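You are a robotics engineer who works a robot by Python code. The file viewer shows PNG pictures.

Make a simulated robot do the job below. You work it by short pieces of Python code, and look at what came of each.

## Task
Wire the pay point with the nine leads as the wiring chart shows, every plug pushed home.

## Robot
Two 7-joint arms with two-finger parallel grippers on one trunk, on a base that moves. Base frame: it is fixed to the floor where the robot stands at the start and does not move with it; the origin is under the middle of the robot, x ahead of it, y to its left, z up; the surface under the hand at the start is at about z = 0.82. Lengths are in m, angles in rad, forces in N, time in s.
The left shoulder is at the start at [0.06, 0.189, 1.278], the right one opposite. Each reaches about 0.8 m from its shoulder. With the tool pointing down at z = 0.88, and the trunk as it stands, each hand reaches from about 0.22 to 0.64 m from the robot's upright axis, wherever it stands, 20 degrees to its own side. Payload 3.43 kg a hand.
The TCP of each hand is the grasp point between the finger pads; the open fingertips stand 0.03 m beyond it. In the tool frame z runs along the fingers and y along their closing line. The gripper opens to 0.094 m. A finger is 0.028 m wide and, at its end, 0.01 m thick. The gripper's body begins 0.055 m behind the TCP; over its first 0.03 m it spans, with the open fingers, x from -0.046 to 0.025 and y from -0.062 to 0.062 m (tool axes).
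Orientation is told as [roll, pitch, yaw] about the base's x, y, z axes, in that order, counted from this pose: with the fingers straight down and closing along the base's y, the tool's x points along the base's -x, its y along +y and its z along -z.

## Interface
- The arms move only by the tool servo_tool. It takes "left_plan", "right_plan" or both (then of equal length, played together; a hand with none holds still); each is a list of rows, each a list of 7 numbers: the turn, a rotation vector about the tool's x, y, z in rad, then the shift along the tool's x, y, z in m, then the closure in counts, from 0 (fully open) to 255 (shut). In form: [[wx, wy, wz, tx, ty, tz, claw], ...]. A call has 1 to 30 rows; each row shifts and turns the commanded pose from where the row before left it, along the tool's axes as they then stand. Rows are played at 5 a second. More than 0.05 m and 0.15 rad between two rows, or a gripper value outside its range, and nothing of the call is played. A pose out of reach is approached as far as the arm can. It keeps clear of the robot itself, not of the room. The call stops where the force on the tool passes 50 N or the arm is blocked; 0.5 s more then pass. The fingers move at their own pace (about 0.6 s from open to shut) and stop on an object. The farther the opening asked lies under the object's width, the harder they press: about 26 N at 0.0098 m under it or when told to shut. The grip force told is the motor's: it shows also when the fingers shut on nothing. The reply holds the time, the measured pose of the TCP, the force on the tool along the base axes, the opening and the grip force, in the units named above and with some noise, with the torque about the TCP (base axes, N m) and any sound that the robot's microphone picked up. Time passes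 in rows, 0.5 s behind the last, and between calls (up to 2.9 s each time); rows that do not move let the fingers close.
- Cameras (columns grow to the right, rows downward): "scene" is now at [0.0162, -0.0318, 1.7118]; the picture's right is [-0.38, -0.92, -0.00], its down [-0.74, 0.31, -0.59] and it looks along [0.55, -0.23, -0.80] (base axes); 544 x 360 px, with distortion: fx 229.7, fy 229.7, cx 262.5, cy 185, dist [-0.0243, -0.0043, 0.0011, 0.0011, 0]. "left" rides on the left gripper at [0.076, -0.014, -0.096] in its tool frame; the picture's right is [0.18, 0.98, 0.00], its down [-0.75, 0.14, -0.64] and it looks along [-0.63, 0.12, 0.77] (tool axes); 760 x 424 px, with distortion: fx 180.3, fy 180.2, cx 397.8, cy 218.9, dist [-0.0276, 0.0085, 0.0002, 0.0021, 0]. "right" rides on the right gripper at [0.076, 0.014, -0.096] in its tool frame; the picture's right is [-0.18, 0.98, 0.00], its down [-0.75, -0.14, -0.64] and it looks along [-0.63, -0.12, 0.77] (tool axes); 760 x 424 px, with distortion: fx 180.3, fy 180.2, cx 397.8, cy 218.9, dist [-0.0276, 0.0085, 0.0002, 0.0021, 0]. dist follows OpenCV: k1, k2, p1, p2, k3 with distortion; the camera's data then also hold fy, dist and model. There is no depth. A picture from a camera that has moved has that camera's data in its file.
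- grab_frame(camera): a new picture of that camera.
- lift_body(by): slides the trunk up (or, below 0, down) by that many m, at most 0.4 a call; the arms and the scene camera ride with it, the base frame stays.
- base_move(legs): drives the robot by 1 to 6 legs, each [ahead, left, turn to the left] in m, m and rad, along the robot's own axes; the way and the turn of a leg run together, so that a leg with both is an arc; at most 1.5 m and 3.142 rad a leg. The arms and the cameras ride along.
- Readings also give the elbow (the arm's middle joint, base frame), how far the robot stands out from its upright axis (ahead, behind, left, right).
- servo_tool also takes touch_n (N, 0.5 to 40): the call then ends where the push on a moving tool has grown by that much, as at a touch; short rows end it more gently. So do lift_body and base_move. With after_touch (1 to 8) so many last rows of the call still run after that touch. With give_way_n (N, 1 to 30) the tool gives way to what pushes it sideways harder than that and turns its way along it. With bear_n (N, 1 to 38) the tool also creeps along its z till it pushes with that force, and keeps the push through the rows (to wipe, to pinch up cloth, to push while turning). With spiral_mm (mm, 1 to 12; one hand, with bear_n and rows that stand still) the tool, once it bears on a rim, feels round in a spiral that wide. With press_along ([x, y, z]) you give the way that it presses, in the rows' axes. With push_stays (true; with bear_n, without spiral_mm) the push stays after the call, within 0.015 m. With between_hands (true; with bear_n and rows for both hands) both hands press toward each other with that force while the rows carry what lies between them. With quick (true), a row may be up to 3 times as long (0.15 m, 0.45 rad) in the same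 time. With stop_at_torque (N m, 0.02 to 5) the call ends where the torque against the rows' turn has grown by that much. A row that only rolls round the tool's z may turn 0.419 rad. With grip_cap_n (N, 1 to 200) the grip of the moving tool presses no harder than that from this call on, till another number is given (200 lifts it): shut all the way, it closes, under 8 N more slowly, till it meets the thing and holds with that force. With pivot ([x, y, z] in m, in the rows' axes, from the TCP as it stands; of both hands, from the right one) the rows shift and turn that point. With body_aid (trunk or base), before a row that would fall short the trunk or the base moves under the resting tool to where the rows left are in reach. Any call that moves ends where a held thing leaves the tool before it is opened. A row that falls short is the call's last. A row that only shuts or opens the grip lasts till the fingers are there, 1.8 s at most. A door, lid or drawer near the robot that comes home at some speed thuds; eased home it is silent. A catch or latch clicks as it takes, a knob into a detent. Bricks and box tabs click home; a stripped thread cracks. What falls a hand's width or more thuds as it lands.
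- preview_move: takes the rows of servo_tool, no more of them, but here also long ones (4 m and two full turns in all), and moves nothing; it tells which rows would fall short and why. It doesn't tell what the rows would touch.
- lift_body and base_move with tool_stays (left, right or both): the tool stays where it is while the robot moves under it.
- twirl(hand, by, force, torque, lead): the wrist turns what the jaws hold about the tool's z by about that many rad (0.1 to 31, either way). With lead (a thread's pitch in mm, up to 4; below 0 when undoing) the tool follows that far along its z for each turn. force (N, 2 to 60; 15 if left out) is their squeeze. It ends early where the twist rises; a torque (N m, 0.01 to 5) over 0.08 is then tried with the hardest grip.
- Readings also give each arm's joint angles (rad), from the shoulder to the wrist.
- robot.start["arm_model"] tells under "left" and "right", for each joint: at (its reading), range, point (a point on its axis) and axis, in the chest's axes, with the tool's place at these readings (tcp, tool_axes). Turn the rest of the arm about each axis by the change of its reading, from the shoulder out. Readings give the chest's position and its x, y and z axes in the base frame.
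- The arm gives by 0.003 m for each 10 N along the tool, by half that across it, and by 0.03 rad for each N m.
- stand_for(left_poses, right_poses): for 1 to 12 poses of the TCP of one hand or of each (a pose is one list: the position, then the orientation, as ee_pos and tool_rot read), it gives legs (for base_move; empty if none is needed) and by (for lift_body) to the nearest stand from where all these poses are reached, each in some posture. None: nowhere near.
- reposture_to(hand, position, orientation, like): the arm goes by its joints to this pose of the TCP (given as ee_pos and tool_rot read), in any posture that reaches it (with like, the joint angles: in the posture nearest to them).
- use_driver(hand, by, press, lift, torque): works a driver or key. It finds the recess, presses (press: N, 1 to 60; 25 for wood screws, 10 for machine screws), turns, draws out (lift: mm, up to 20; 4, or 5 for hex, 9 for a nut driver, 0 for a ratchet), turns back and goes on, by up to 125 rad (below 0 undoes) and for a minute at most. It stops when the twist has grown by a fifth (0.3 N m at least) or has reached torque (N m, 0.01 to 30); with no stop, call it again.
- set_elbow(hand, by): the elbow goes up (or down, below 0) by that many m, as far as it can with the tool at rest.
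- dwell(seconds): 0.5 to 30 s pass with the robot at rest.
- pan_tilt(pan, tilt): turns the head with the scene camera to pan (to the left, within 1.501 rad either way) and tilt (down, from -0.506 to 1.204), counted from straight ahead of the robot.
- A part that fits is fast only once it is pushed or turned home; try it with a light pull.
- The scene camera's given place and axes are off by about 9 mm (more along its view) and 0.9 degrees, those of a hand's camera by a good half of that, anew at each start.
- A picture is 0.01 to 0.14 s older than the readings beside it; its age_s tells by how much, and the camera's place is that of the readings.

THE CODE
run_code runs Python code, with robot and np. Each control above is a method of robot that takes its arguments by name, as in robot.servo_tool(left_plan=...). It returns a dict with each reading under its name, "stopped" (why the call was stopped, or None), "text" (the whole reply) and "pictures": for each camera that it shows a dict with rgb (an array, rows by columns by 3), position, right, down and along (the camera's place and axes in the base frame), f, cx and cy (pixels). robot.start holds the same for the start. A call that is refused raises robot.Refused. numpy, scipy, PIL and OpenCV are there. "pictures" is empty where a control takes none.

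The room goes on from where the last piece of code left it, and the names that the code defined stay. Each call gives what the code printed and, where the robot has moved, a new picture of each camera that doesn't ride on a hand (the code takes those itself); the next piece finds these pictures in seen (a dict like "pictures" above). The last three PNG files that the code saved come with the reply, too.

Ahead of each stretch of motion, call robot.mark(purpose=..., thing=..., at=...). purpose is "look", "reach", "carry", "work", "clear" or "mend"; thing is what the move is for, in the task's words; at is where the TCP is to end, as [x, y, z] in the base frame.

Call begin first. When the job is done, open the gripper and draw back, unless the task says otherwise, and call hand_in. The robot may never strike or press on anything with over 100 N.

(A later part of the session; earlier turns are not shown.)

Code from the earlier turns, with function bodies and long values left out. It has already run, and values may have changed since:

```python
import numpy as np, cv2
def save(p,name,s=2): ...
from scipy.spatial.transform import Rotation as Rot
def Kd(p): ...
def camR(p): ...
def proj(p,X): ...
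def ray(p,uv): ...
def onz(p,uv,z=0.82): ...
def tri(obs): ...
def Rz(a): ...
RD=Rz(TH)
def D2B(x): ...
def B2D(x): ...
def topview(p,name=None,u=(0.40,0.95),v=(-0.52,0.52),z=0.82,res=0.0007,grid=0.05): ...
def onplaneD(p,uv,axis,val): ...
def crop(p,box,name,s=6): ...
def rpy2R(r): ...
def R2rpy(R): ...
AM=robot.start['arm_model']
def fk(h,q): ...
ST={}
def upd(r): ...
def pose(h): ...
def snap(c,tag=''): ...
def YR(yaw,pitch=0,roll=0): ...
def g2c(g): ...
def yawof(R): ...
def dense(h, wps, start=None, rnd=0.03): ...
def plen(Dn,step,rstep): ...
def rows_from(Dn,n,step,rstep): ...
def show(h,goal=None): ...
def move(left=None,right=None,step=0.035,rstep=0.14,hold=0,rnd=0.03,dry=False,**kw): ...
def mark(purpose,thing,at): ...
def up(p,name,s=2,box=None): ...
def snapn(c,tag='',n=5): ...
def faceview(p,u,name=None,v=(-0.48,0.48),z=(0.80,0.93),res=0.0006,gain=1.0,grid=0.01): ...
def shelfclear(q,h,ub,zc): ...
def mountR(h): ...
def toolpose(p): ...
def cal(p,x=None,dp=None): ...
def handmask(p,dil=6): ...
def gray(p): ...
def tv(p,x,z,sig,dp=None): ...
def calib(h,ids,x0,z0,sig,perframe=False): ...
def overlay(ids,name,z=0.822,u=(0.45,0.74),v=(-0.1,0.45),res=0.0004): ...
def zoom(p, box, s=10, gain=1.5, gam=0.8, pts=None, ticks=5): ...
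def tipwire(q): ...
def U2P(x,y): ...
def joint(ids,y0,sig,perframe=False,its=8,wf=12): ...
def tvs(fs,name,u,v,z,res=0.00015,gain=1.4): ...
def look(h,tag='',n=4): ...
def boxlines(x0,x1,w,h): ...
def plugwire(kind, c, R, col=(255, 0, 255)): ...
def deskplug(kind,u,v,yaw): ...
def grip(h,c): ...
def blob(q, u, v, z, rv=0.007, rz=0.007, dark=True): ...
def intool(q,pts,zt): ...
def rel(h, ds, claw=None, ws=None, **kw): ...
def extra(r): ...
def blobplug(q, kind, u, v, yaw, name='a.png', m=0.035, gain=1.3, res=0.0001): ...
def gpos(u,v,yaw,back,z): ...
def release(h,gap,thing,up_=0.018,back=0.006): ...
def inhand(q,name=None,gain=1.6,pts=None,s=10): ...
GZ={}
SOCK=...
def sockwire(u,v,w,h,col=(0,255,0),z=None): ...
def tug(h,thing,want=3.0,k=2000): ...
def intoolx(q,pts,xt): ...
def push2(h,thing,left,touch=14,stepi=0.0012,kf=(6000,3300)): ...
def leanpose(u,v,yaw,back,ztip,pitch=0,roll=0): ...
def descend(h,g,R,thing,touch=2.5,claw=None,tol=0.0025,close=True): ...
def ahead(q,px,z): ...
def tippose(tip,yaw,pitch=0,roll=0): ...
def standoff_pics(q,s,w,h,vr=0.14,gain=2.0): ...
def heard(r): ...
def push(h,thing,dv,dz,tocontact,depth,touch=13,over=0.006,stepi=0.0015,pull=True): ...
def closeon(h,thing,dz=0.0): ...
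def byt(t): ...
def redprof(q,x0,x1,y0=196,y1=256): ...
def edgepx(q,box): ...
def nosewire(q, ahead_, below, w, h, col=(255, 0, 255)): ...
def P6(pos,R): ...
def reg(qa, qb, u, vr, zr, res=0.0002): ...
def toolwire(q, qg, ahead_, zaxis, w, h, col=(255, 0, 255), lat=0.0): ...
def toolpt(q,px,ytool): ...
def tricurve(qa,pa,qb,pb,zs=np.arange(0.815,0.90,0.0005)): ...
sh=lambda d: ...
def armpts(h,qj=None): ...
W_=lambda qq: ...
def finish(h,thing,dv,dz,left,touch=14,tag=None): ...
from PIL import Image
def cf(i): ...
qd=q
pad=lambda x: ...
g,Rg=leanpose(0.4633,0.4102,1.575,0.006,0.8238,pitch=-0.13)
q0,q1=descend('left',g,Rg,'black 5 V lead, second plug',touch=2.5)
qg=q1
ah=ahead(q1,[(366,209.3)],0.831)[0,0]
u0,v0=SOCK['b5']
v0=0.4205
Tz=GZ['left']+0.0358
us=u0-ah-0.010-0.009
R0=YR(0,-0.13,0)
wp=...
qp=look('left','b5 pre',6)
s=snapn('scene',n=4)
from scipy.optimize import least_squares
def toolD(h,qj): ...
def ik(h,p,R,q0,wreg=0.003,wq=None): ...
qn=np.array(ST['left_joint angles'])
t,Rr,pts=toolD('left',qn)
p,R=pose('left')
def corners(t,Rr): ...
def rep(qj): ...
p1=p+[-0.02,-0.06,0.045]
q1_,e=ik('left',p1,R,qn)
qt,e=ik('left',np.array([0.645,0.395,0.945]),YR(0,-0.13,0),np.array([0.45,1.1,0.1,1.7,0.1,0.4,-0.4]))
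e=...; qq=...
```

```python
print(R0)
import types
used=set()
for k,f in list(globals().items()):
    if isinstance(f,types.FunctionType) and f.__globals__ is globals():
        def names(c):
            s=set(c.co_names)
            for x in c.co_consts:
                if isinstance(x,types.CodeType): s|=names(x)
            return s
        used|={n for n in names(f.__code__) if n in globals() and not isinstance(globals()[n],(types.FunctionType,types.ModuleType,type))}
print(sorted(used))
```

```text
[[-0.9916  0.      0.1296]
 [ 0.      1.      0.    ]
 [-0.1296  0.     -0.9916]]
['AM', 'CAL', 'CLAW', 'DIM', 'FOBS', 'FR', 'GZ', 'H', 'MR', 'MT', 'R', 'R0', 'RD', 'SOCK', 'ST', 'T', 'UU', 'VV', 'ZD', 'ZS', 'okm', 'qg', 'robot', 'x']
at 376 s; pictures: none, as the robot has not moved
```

```python
R0=np.diag([-1.,1.,-1.])
import dis
for k,f in list(globals().items()):
    if isinstance(f,types.FunctionType) and f.__globals__ is globals():
        def gl(c):
            s={i.argval for i in dis.get_instructions(c) if i.opname=='LOAD_GLOBAL'}
            for y in c.co_consts:
                if isinstance(y,types.CodeType): s|=gl(y)
            return s
        bad=gl(f.__code__)&{'H','R','T','x','qg','okm'}
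        if bad: print(k,bad)
qx=look('left','after wall',4); show('left'); show('right')
qn=np.array(ST['left_joint angles']); t,Rr,pts=toolD('left',qn); p,R=pose('left'); print(t,p,Rot.from_matrix(R.T@Rr).as_rotvec())
rep(qn)
Image.fromarray(np.hstack([inhand(qg,gain=2),inhand(qx,gain=2.5)])).save('a.png')
RL=YR(0,-0.13,0)
print('final'); qq=np.array([0.5,1.0,0.1,1.5,0.15,0.45,-0.6])
for P_ in ([0.64,0.40,0.935],[0.675,0.4205,0.897],[0.70,0.4205,0.8895],[0.721,0.4205,0.8895]):
    qq,e=ik('left',np.array(P_),RL,qq); rep(qq)
```

```text
calib {'okm'}
joint {'okm'}
W_ {'qg'}
sh {'R'}
pad {'H'}
left: p=[0.6399 0.4331 0.9032] rpy=[-0.4188 -0.3537  0.3331] F=[ 0.5  0.2 -0.7] M=[-0.01 -0.02 -0.02] gap=0.0108 gf=26.1
right: p=[ 0.589  -0.3497  0.9632] rpy=[-0.001  0.003  0.296] F=[-0.6 -0.7 -0.3] M=[-0.01 -0.01  0.  ] gap=0.0176 gf=0.0
[0.6396 0.4333 0.9032] [0.6399 0.4331 0.9032] [ 0.0008 -0.0011  0.0015]
[ 0.81  1.12 -0.11  1.78 -1.94 -0.57  1.48] tcp [0.64  0.433 0.903] wrist [0.551 0.491 1.079] elb [0.465 0.402 1.322] max v grip 0.532 max u 0.682 min z 0.877
final
[ 0.54  0.81  0.17  1.73  0.21  0.33 -0.73] tcp [0.64  0.4   0.935] wrist [0.613 0.4   1.138] elb [0.488 0.325 1.369] max v grip 0.462 max u 0.678 min z 0.905
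[ 0.54  1.    0.12  1.51  0.17  0.39 -0.69] tcp [0.675 0.42  0.897] wrist [0.648 0.421 1.1  ] elb [0.511 0.338 1.321] max v grip 0.483 max u 0.713 min z 0.867
[ 0.51  1.08  0.09  1.41  0.14  0.45 -0.64] tcp [0.7  0.42 0.89] wrist [0.673 0.421 1.093] elb [0.522 0.336 1.303] max v grip 0.483 max u 0.738 min z 0.86
[ 0.49  1.14  0.05  1.32  0.12  0.52 -0.59] tcp [0.721 0.42  0.89 ] wrist [0.694 0.421 1.093] elb [0.529 0.332 1.291] max v grip 0.483 max u 0.759 min z 0.86
at 376 s; pictures: a.png
```

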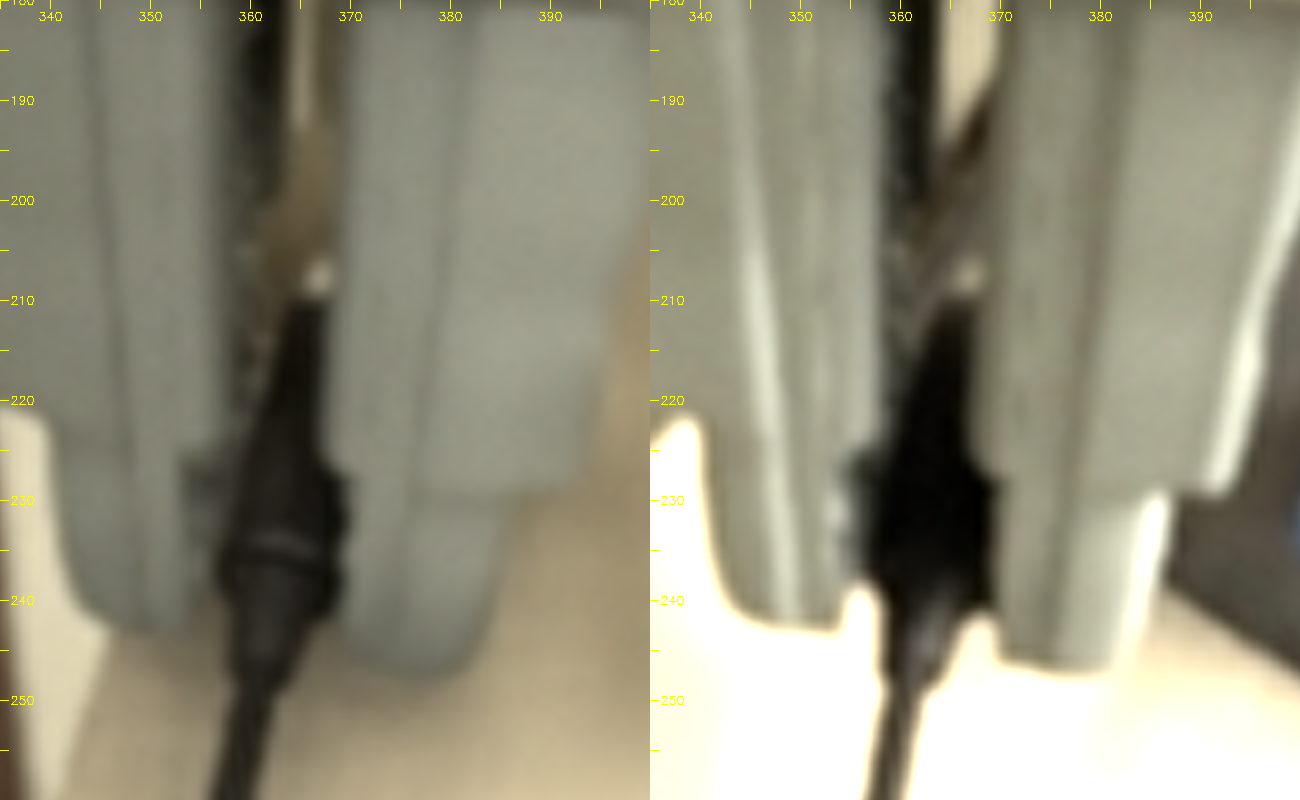

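```python
def leanR(P_,inpl,lat,yaw):
    az=np.arctan2(P_[1]-0.189,P_[0]-0.26); a=np.array([np.cos(az),np.sin(az),0]); l=np.array([-a[1],a[0],0])
    zz=a*np.sin(inpl)+l*np.sin(lat); zz[2]=-np.sqrt(1-zz[0]**2-zz[1]**2)
    xx=-np.array([np.cos(yaw),np.sin(yaw),0]); xx-=zz*(xx@zz); xx/=np.linalg.norm(xx)
    return np.stack([xx,np.cross(zz,xx),zz],1)
P1=np.array([0.618,0.402,0.922]);P2=np.array([0.612,0.395,0.926]);P3=np.array([0.645,0.408,0.917]);P4=np.array([0.673,0.4205,0.897])
wp=[(P1,leanR(P1,0.31,-0.14,0.25),None),(P2,leanR(P2,0.29,0.0,0.2),None),(P3,leanR(P3,0.13,0.0,0.1),None),(P4,RL,None)]
Dn=dense('left',wp,rnd=0.006); s_=plen(Dn,0.015,0.07); print(s_[-1])
qq=qn.copy()
for t_ in np.linspace(0,s_[-1],25):
    X=np.array([np.interp(t_,s_,Dn[:,k]) for k in range(6)])
    qq,e=ik('left',X[:3],rpy2R(X[3:]),qq,wq=np.array([1,3,3,3,0.3,0.3,0.3])); rep(qq)
move(left=wp,step=0.015,rstep=0.07,rnd=0.006,dry=True)
```

```text
12.823173760739477
[ 0.81  1.12 -0.11  1.78 -1.94 -0.57  1.49] tcp [0.64  0.433 0.903] wrist [0.551 0.491 1.079] elb [0.466 0.402 1.322] max v grip 0.532 max u 0.682 min z 0.877
[ 0.79  1.1  -0.1   1.82 -1.9  -0.53  1.46] tcp [0.638 0.43  0.905] wrist [0.551 0.481 1.084] elb [0.467 0.397 1.329] max v grip 0.526 max u 0.68 min z 0.879
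[ 0.78  1.07 -0.1   1.86 -1.86 -0.48  1.42] tcp [0.635 0.427 0.907] wrist [0.551 0.472 1.088] elb [0.468 0.391 1.335] max v grip 0.52 max u 0.677 min z 0.88
[ 0.76  1.05 -0.09  1.89 -1.81 -0.44  1.38] tcp [0.633 0.424 0.909] wrist [0.551 0.462 1.092] elb [0.469 0.386 1.341] max v grip 0.514 max u 0.675 min z 0.882
[ 0.74  1.02 -0.08  1.92 -1.76 -0.4   1.33] tcp [0.631 0.421 0.911] wrist [0.55  0.453 1.096] elb [0.47  0.38  1.347] max v grip 0.508 max u 0.672 min z 0.884
[ 0.72  1.   -0.08  1.95 -1.69 -0.36  1.28] tcp [0.629 0.417 0.913] wrist [0.55  0.443 1.1  ] elb [0.472 0.374 1.352] max v grip 0.502 max u 0.67 min z 0.885
[ 0.7   0.98 -0.07  1.98 -1.6  -0.32  1.2 ] tcp [0.627 0.414 0.915] wrist [0.55  0.433 1.104] elb [0.473 0.368 1.357] max v grip 0.495 max u 0.668 min z 0.887
[ 0.68  0.96 -0.07  2.01 -1.5  -0.28  1.11] tcp [0.624 0.411 0.916] wrist [0.55  0.424 1.107] elb [0.474 0.362 1.362] max v grip 0.489 max u 0.665 min z 0.889
[ 0.66  0.94 -0.06  2.04 -1.37 -0.25  1.  ] tcp [0.622 0.408 0.918] wrist [0.55  0.414 1.11 ] elb [0.476 0.356 1.366] max v grip 0.483 max u 0.663 min z 0.89
[ 0.64  0.93 -0.06  2.06 -1.21 -0.22  0.85] tcp [0.62  0.405 0.92 ] wrist [0.55  0.404 1.113] elb [0.477 0.35  1.37 ] max v grip 0.476 max u 0.66 min z 0.892
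[ 0.62  0.91 -0.06  2.08 -1.07 -0.19  0.72] tcp [0.618 0.403 0.922] wrist [0.551 0.396 1.115] elb [0.479 0.345 1.373] max v grip 0.472 max u 0.658 min z 0.893
[ 0.6   0.9  -0.05  2.09 -0.93 -0.16  0.58] tcp [0.617 0.401 0.923] wrist [0.553 0.389 1.117] elb [0.481 0.34  1.375] max v grip 0.468 max u 0.657 min z 0.894
[ 0.59  0.9  -0.05  2.1  -0.78 -0.14  0.43] tcp [0.616 0.399 0.924] wrist [0.555 0.383 1.119] elb [0.482 0.335 1.377] max v grip 0.465 max u 0.656 min z 0.895
[ 0.57  0.89 -0.05  2.1  -0.59 -0.12  0.24] tcp [0.614 0.398 0.924] wrist [0.557 0.377 1.12 ] elb [0.484 0.331 1.379] max v grip 0.462 max u 0.656 min z 0.896
[ 0.55  0.89 -0.05  2.1  -0.36 -0.1   0.01] tcp [0.614 0.397 0.925] wrist [0.56  0.372 1.121] elb [0.486 0.326 1.38 ] max v grip 0.459 max u 0.656 min z 0.896
[ 0.54  0.89 -0.06  2.09 -0.1  -0.07 -0.25] tcp [0.615 0.396 0.925] wrist [0.566 0.369 1.122] elb [0.488 0.323 1.379] max v grip 0.457 max u 0.658 min z 0.896
[ 0.53  0.9  -0.04  2.03  0.42  0.01 -0.78] tcp [0.621 0.399 0.924] wrist [0.578 0.374 1.122] elb [0.491 0.323 1.376] max v grip 0.46 max u 0.664 min z 0.894
[ 0.53  0.92 -0.06  1.98  0.04  0.08 -0.42] tcp [0.628 0.401 0.922] wrist [0.59  0.38  1.122] elb [0.494 0.324 1.371] max v grip 0.463 max u 0.672 min z 0.892
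[ 0.53  0.95 -0.07  1.93  0.02  0.16 -0.41] tcp [0.635 0.404 0.92 ] wrist [0.603 0.386 1.121] elb [0.497 0.325 1.365] max v grip 0.466 max u 0.679 min z 0.89
[ 0.52  0.98 -0.09  1.87  0.01  0.23 -0.42] tcp [0.642 0.407 0.918] wrist [0.616 0.392 1.121] elb [0.501 0.327 1.359] max v grip 0.469 max u 0.687 min z 0.888
[ 0.52  1.01 -0.1   1.82  0.03  0.28 -0.47] tcp [0.648 0.41  0.914] wrist [0.625 0.398 1.118] elb [0.504 0.329 1.352] max v grip 0.472 max u 0.693 min z 0.885
[ 0.53  1.04 -0.11  1.78  0.08  0.3  -0.54] tcp [0.655 0.412 0.91 ] wrist [0.63  0.404 1.113] elb [0.507 0.332 1.346] max v grip 0.475 max u 0.698 min z 0.88
[ 0.53  1.07 -0.11  1.75  0.12  0.32 -0.6 ] tcp [0.661 0.415 0.906] wrist [0.635 0.409 1.109] elb [0.509 0.335 1.339] max v grip 0.477 max u 0.702 min z 0.876
[ 0.54  1.09 -0.12  1.71  0.15  0.35 -0.66] tcp [0.667 0.418 0.901] wrist [0.641 0.415 1.105] elb [0.511 0.338 1.332] max v grip 0.48 max u 0.707 min z 0.872
[ 0.54  1.12 -0.13  1.67  0.18  0.37 -0.71] tcp [0.673 0.42  0.897] wrist [0.646 0.421 1.1  ] elb [0.513 0.341 1.324] max v grip 0.483 max u 0.711 min z 0.867
15 rows
every row is in reach
at 376 s; pictures: scene
```

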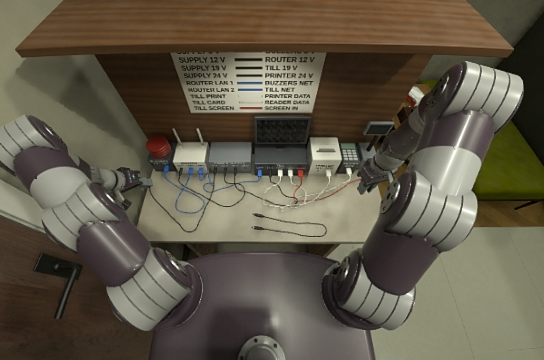

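```python
P1=np.array([0.612,0.400,0.922]);P2=np.array([0.603,0.390,0.926])
mark('mend','black 5 V lead, second plug: take the wrist off the wall',P2)
r=move(left=[(P1,leanR(P1,0.33,-0.14,0.25),None),(P2,leanR(P2,0.33,0.0,0.2),None)],step=0.015,rstep=0.07,rnd=0.006)
rep(np.array(ST['left_joint angles'])); print([l for l in r['text'].split('\n') if 'leant' in l or 'stop' in l])
```

```text
>> None | stops so far: 1
left: p=[0.6028 0.3908 0.9242] rpy=[ 0.115 -0.313  0.165] F=[ 0.4  0.2 -0.6] M=[ 0.   -0.03 -0.03] gap=0.0108 gf=25.3 err_mm=[-0.2  0.8 -1.8]
[ 0.54  0.42  0.76  1.69 -0.12 -0.06 -0.23] tcp [0.603 0.39  0.925] wrist [0.544 0.357 1.119] elb [0.453 0.302 1.37 ] max v grip 0.448 max u 0.642 min z 0.897
['stops so far: 1']
at 379 s; pictures: scene
```

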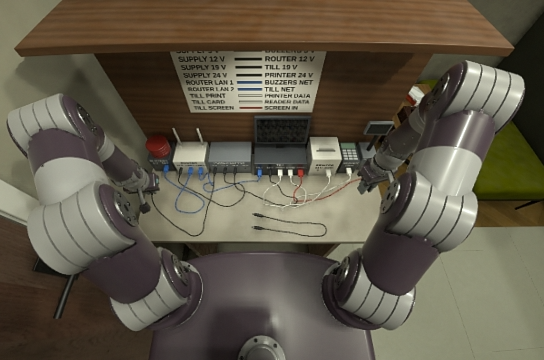

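```python
mark('carry','black 5 V lead, second plug to BUZZERS 5 V',[us,v0,Tz])
wp=[(P3,leanR(P3,0.13,0.0,0.1),None),(np.array([0.678,0.4205,0.895]),RL,None)]
move(left=wp,step=0.018,rstep=0.07,rnd=0.01,dry=True)
r=move(left=wp,step=0.018,rstep=0.07,rnd=0.01)
rep(np.array(ST['left_joint angles']))
qp=look('left','b5 pre2',6); up(qp,'b.png'); print(B2D(qp['T']))
standoff_pics(qp,'b5',0.006,0.006,gain=3)
```

```text
8 rows
every row is in reach
  >> None | stops so far: 1
left: p=[0.6777 0.4203 0.8962] rpy=[ 0.001 -0.135 -0.002] F=[-0.4 -0.5 -0.8] M=[-0.04 -0.04  0.  ] gap=0.0108 gf=25.6 err_mm=[-0.3 -0.2  1.2]
[ 0.54  0.8   0.55  1.21  0.15  0.46 -0.67] tcp [0.678 0.42  0.897] wrist [0.65 0.42 1.1 ] elb [0.499 0.33  1.308] max v grip 0.482 max u 0.716 min z 0.867
[0.6776 0.4202 0.8961]
at 381 s; pictures: scene, a.png, b.png, c.png
```

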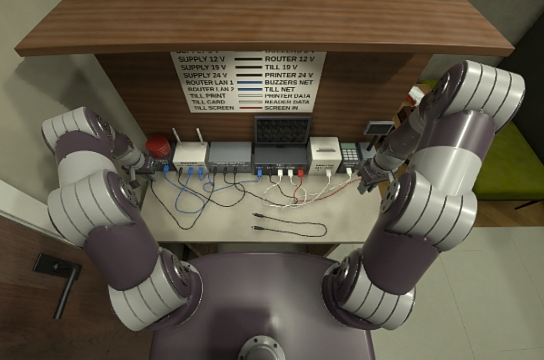

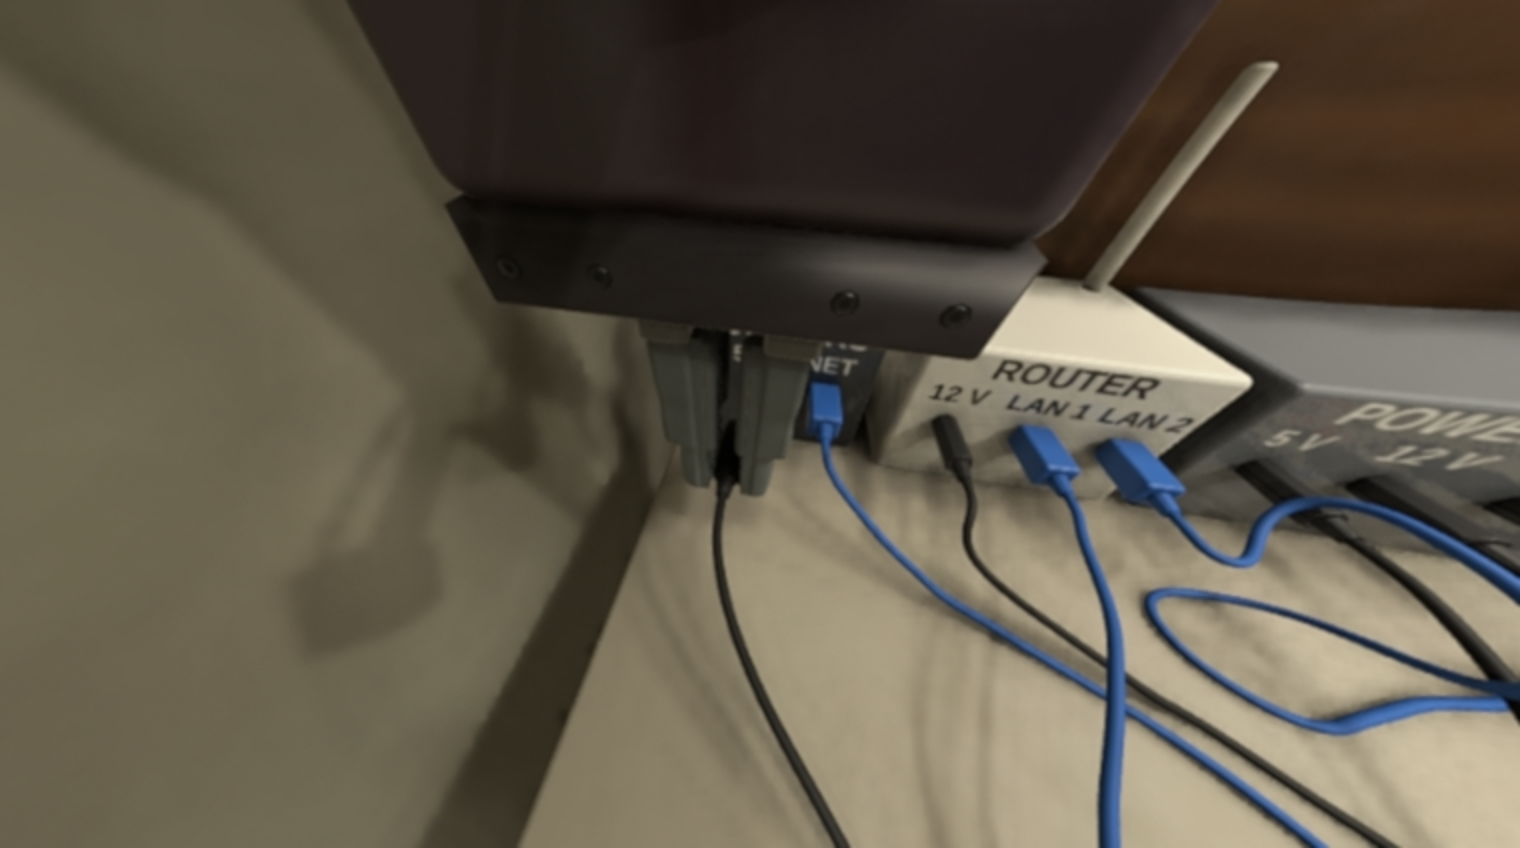

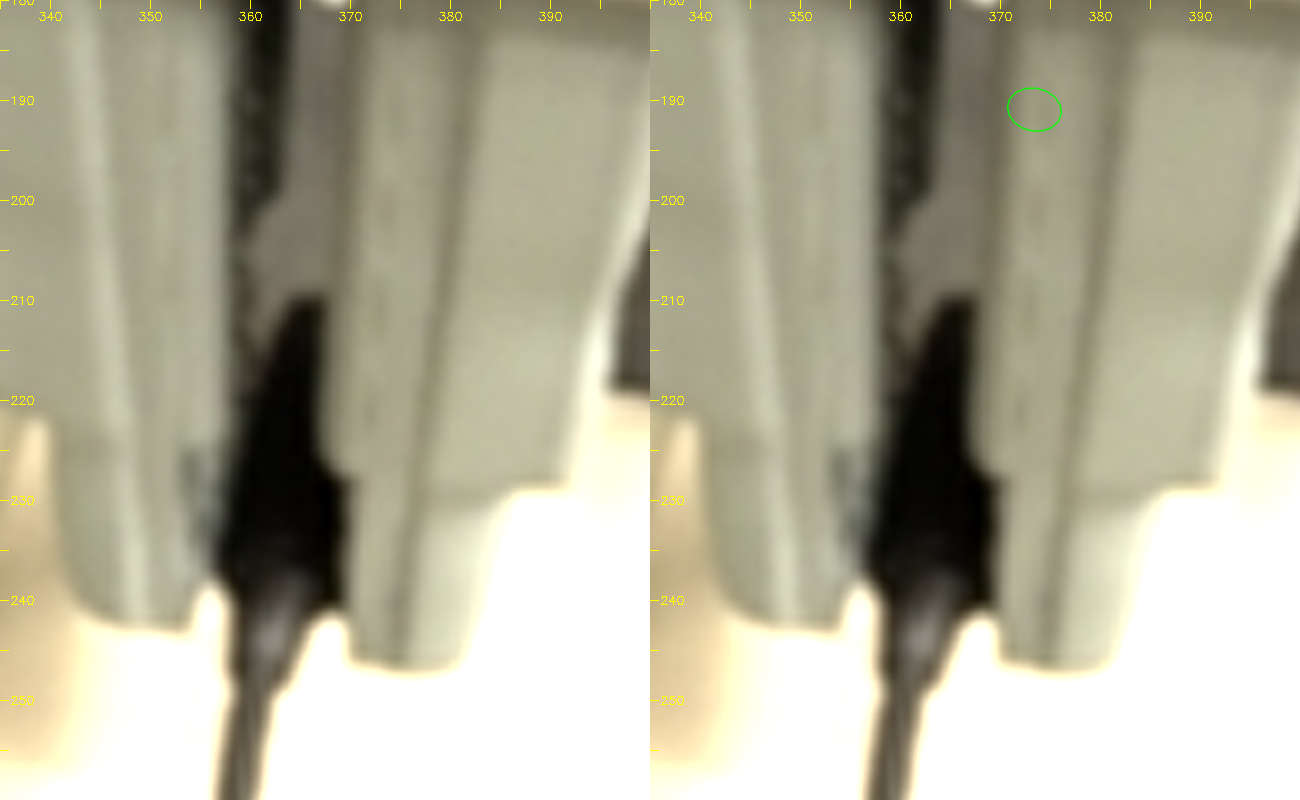

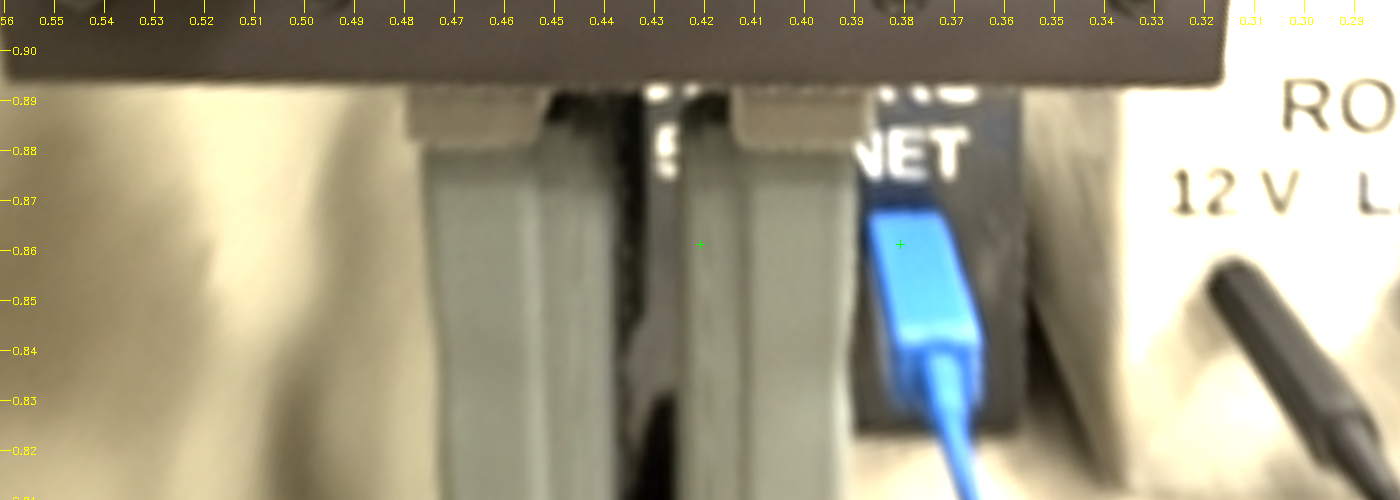

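```python
r=move(left=[([0.695,0.4199,0.8905],RL,None),([0.7035,0.4199,0.8897],RL,None)],step=0.010,rnd=0.004,touch_n=5)
qa=look('left','b5 standoff',8); show('left')
standoff_pics(qa,'b5',0.006,0.006,vr=0.07,gain=3)
ims=[faceview(f,0.7428,None,v=(0.35,0.45),z=(0.84,0.90),res=0.0002,gain=2.5) for f in (qa,qp,cf(207),qd)]
Image.fromarray(np.vstack([np.hstack(ims[:2]),np.hstack(ims[2:])])).save('a.png')
```

```text
>> None | stops so far: 1
left: p=[0.7037 0.4193 0.8886] rpy=[ 0.001 -0.126 -0.002] F=[-0.3  0.5 -0.3] M=[-0.02  0.01 -0.01] gap=0.0108 gf=26.0 err_mm=[ 0.2 -0.6 -1.1]
left: p=[0.7037 0.4194 0.8898] rpy=[ 0.0006 -0.1258  0.0003] F=[-0.3  0.5 -0.3] M=[-0.02  0.01 -0.01] gap=0.0108 gf=26.0
at 382 s; pictures: scene, b.png, c.png, a.png
```

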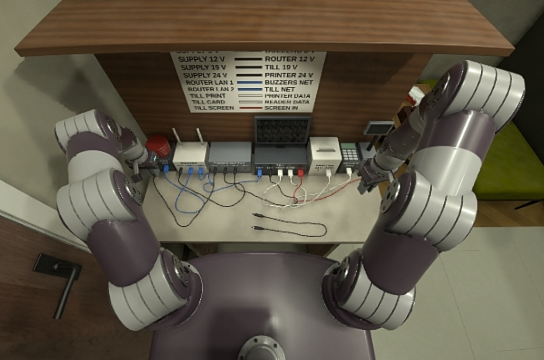

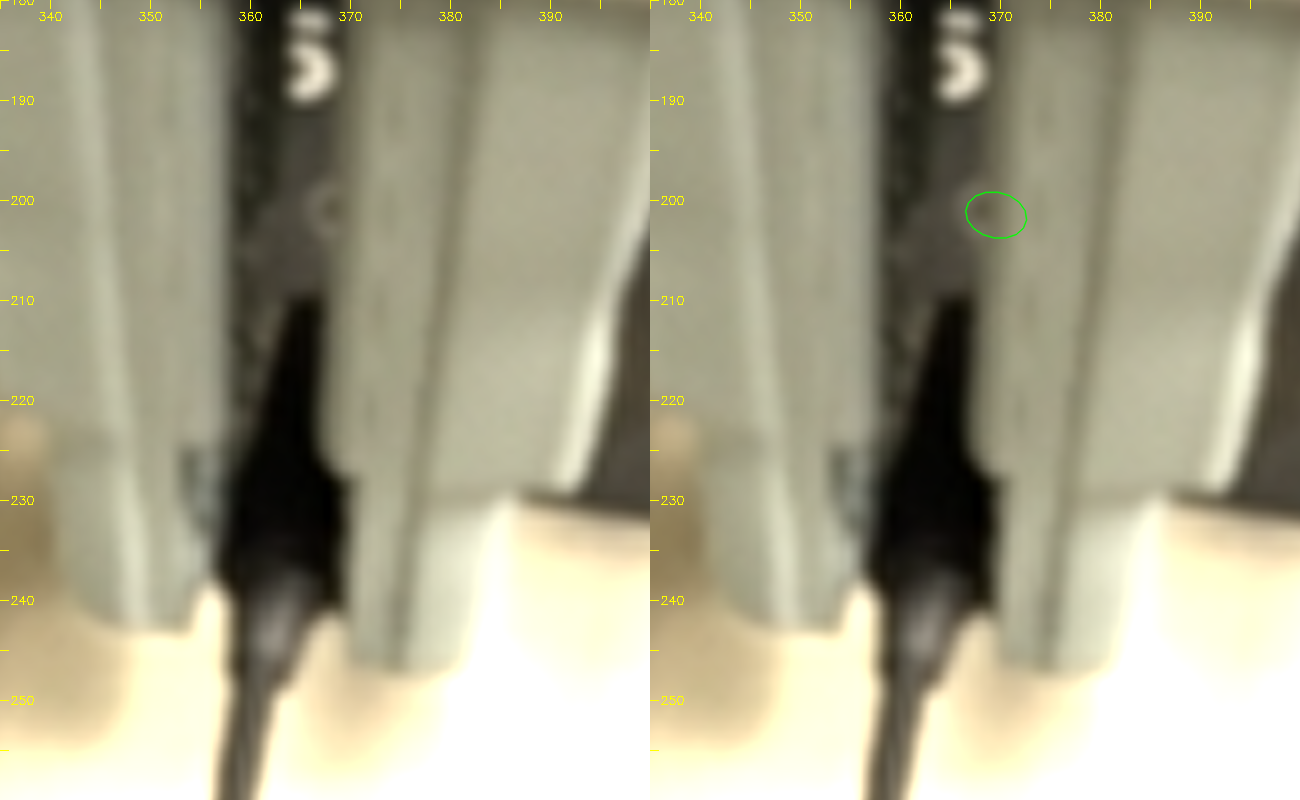

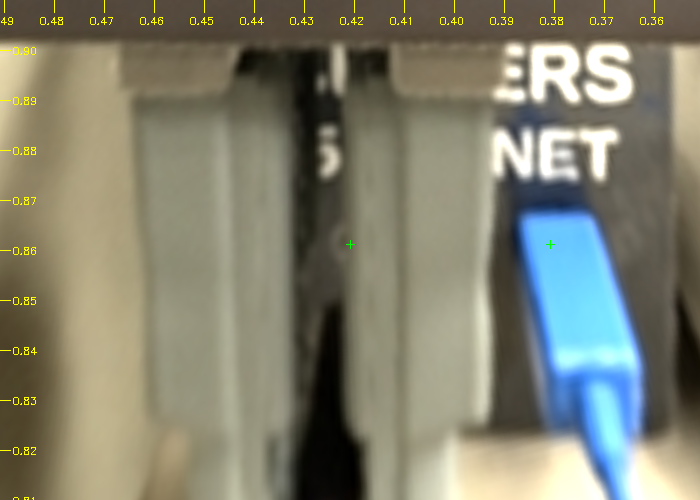

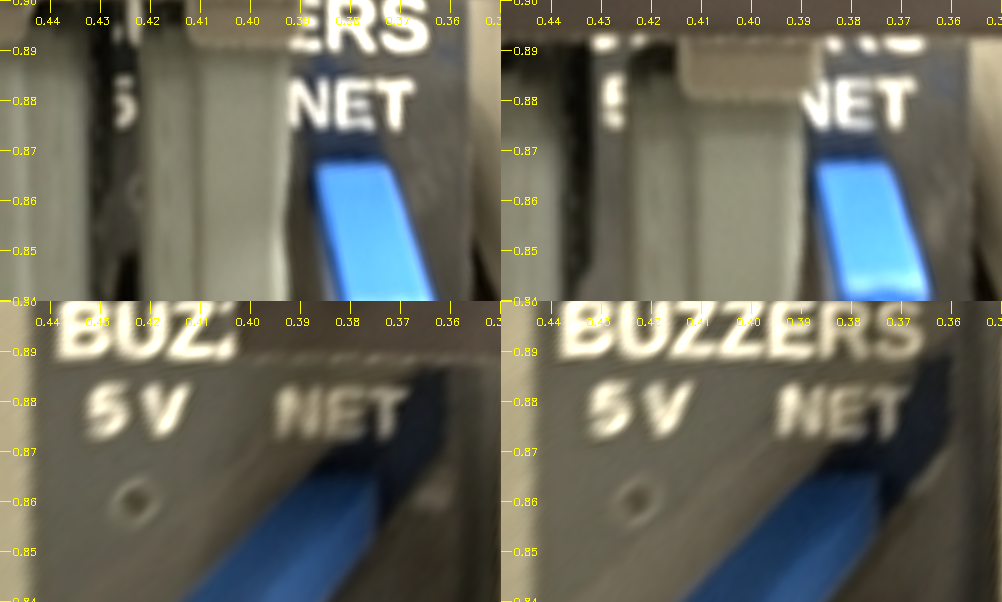

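```python
q=push('left','black plug in BUZZERS 5 V',0.0003,0.0006,0.0078,0.010)
Image.fromarray(np.hstack([inhand(qa,gain=3),inhand(q,gain=3)])).save('a.png')
up(q,'b.png')
```

```text
>> stopped in row 15 (left hand): the force on the tool changed by as much as was asked; the commanded pose now lies on the row's line, as far along as the tool got | heard: snap | stops so far: 1 | stopped in row 15 (left hand): the force on the tool changed by as much as was asked; the commanded pose now lies on the row's line, as far along as the tool got
left: p=[0.7211 0.4199 0.8889] rpy=[ 0.002 -0.115 -0.   ] F=[-3.6  0.9  1.3] M=[ 0.06  0.06 -0.02] gap=0.0108 gf=25.9
went [17.4  0.5 -0.9] of 17.8
left: p=[0.7206 0.4197 0.8904] rpy=[ 0.0008 -0.1162  0.0003] F=[-3.6  0.9  1.3] M=[ 0.06  0.06 -0.02] gap=0.0108 gf=25.9
  >> None | stops so far: 1
left: p=[0.7209 0.4199 0.8887] rpy=[-0.    -0.123 -0.001] F=[ 2.4 -0.5 -3.2] M=[0. 0. 0.] gap=0.0108 gf=25.7
left: p=[0.7206 0.4186 0.8897] rpy=[-0.0009 -0.1224 -0.0014] F=[ 2.4 -0.5 -3.2] M=[0. 0. 0.] gap=0.0108 gf=25.7
at 387 s; pictures: scene, a.png, b.png
```

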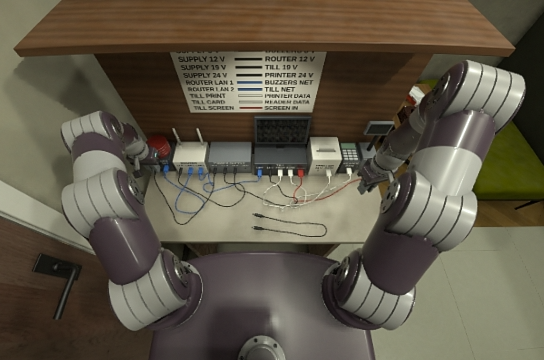

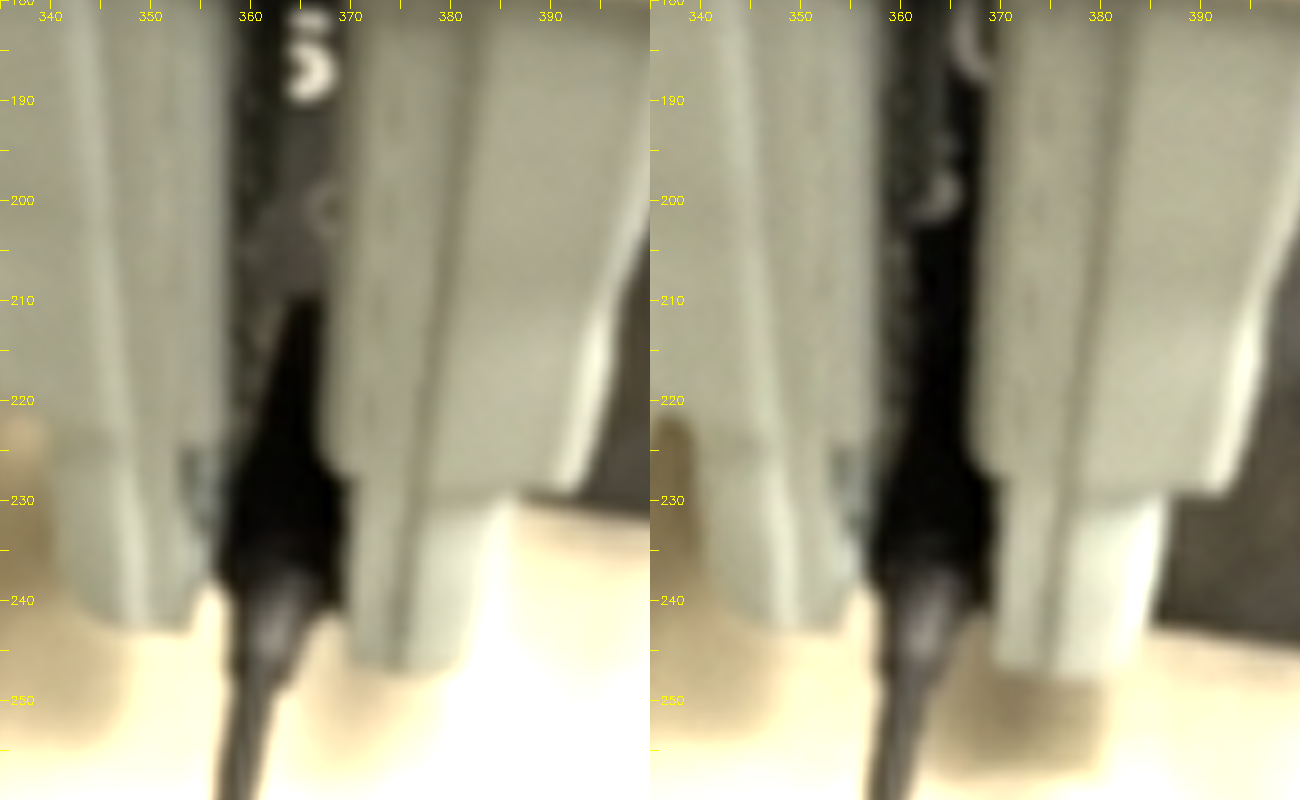

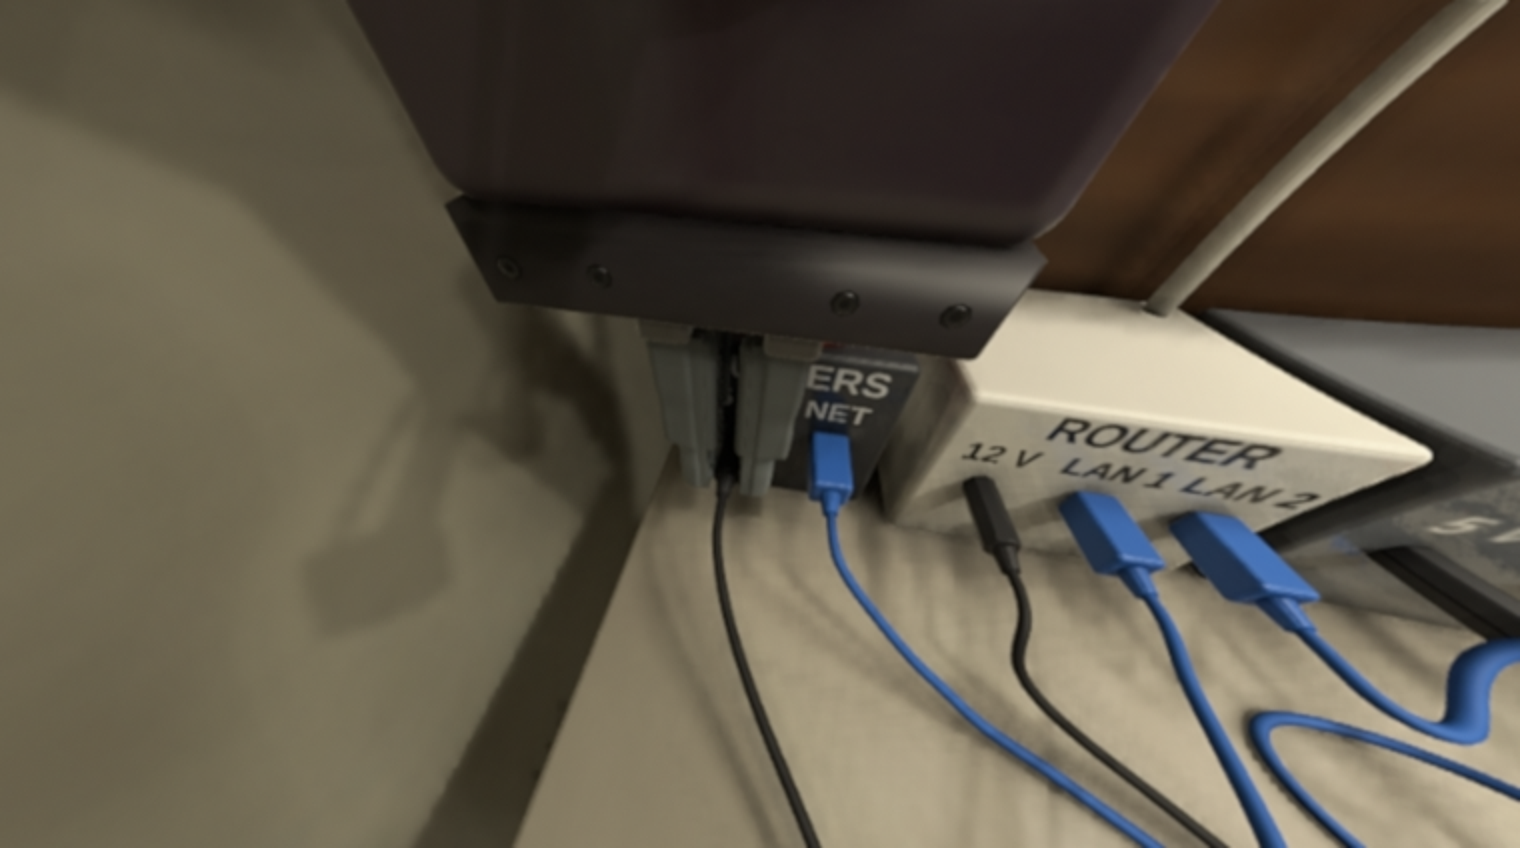

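```python
f=cf(202)
a=blobplug(f,'black',0.541,0.012,1.32,name=None,m=0.035,res=0.0002); b=blobplug(f,'black',0.492,0.015,1.45,name=None,m=0.035,res=0.0002)
f=cf(201)
c=blobplug(f,'black',0.541,0.012,1.32,name=None,m=0.035,res=0.0002); d=blobplug(f,'black',0.492,0.015,1.45,name=None,m=0.035,res=0.0002)
Image.fromarray(np.vstack([np.hstack([a,b]),np.hstack([c,d])])).save('a.png')
s=snapn('scene',n=4); topview(s,'b.png');
print(R0)
```

```text
[[-1.  0.  0.]
 [ 0.  1.  0.]
 [ 0.  0. -1.]]
at 387 s; pictures: a.png, b.png
```

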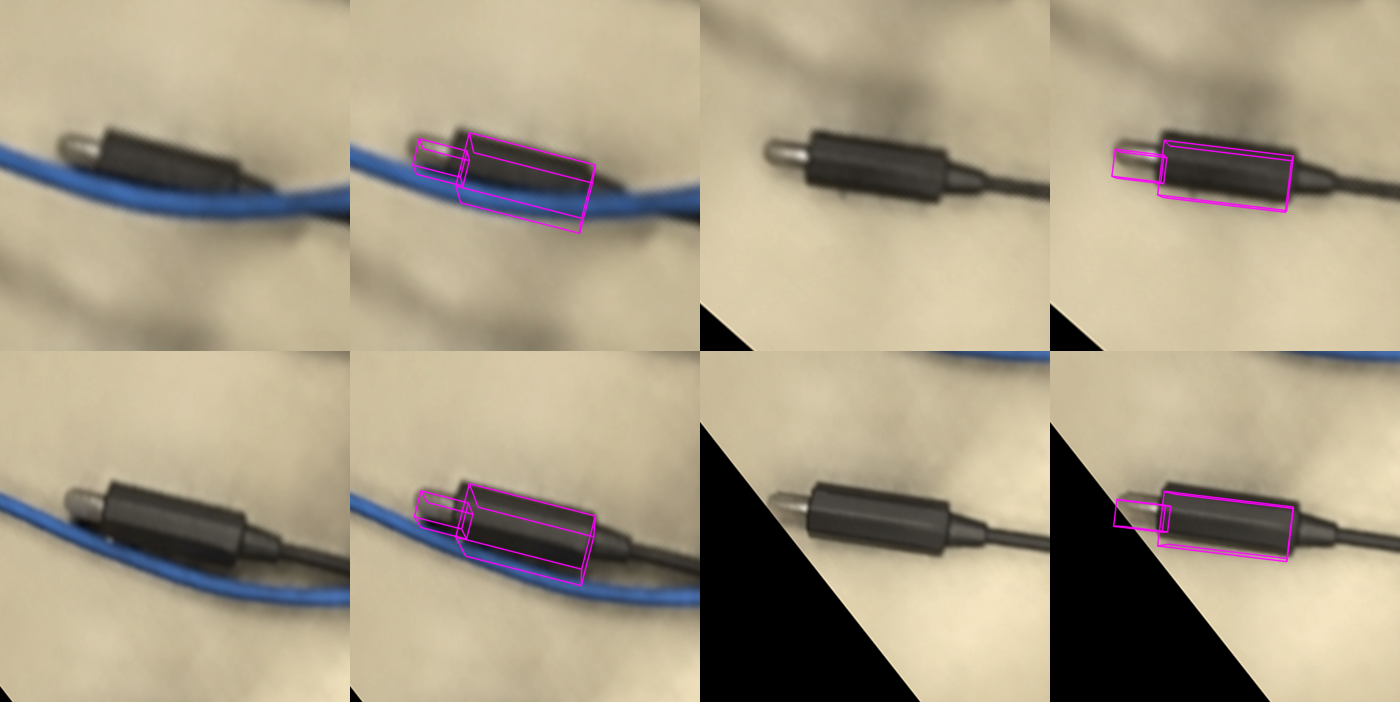

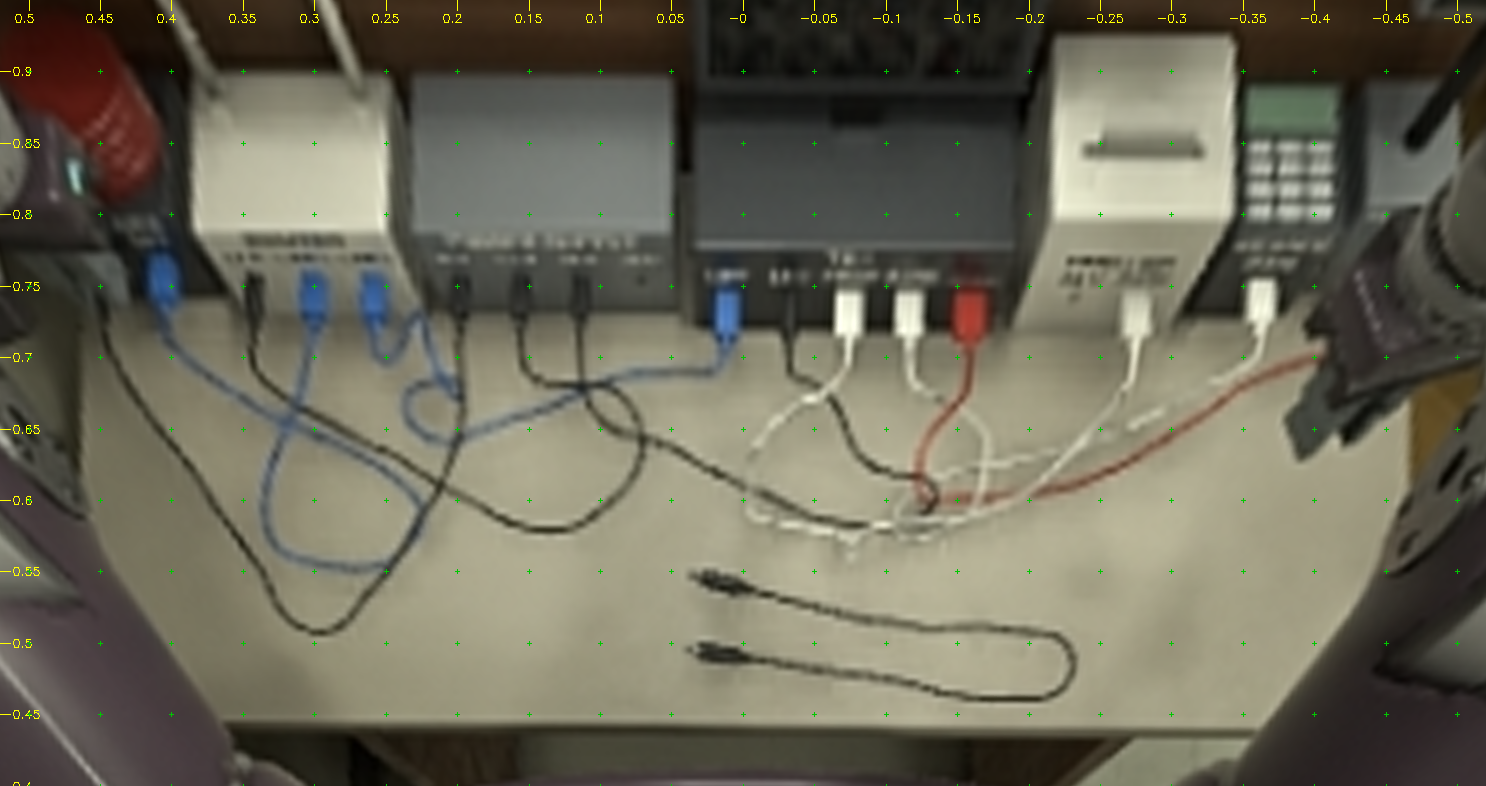

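```python
w0=release('left',0.019,'black plug in BUZZERS 5 V',up_=0.02,back=0.03)
g=gpos(0.542,0.0125,1.33,0.006,0.877)
mark('reach','black 24 V lead, first plug',[g[0],g[1],0.853])
wl=w0+[([0.68,0.41,0.945],YR(0,-0.1,0),g2c(0.019)),([0.61,0.335,0.97],YR(0,0,0),g2c(0.05))]
wr=[([0.56,-0.12,0.95],YR(1.0,0,0),g2c(0.019)),(g+[0.002,-0.012,0.035],YR(1.3,0,0),None),(g,YR(1.33,0,0),None)]
move(left=wl,right=wr,step=0.03,rnd=0.02,dry=True)
r=move(left=wl,right=wr,step=0.03,rnd=0.02)
print(ST['left_joint angles'],ST['right_joint angles'])
ql=look('left','left parked',6); up(ql,'c.png')
q=look('right','blackB far hover',4); up(q,'b.png'); print(B2D(q['T']))
blobplug(q,'black',0.542,0.0125,1.33,name='a.png');
```

```text
>> None | stops so far: 1
15 rows
every row is in reach
  >> None | stops so far: 1
left: p=[0.607  0.3362 0.9705] rpy=[ 0.003  0.004 -0.   ] F=[-0.1  0.3 -0.6] M=[-0.02  0.    0.02] gap=0.0495 gf=0.0 err_mm=[-3.   1.2  0.5]
right: p=[0.5426 0.0074 0.8782] rpy=[ 0.002 -0.001  1.325] F=[ 0.5 -0.5 -0.5] M=[0.03 0.02 0.03] gap=0.0189 gf=0.1 err_mm=[2.1 0.7 1.2]
[0.401, 0.401, 0.632, 1.6, -0.01, 0.508, -0.387] [-0.607, 0.799, 0.312, 1.888, 0.019, 0.14, -0.74]
[0.5427 0.0078 0.8793]
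at 392 s; pictures: scene, c.png, b.png, a.png
```

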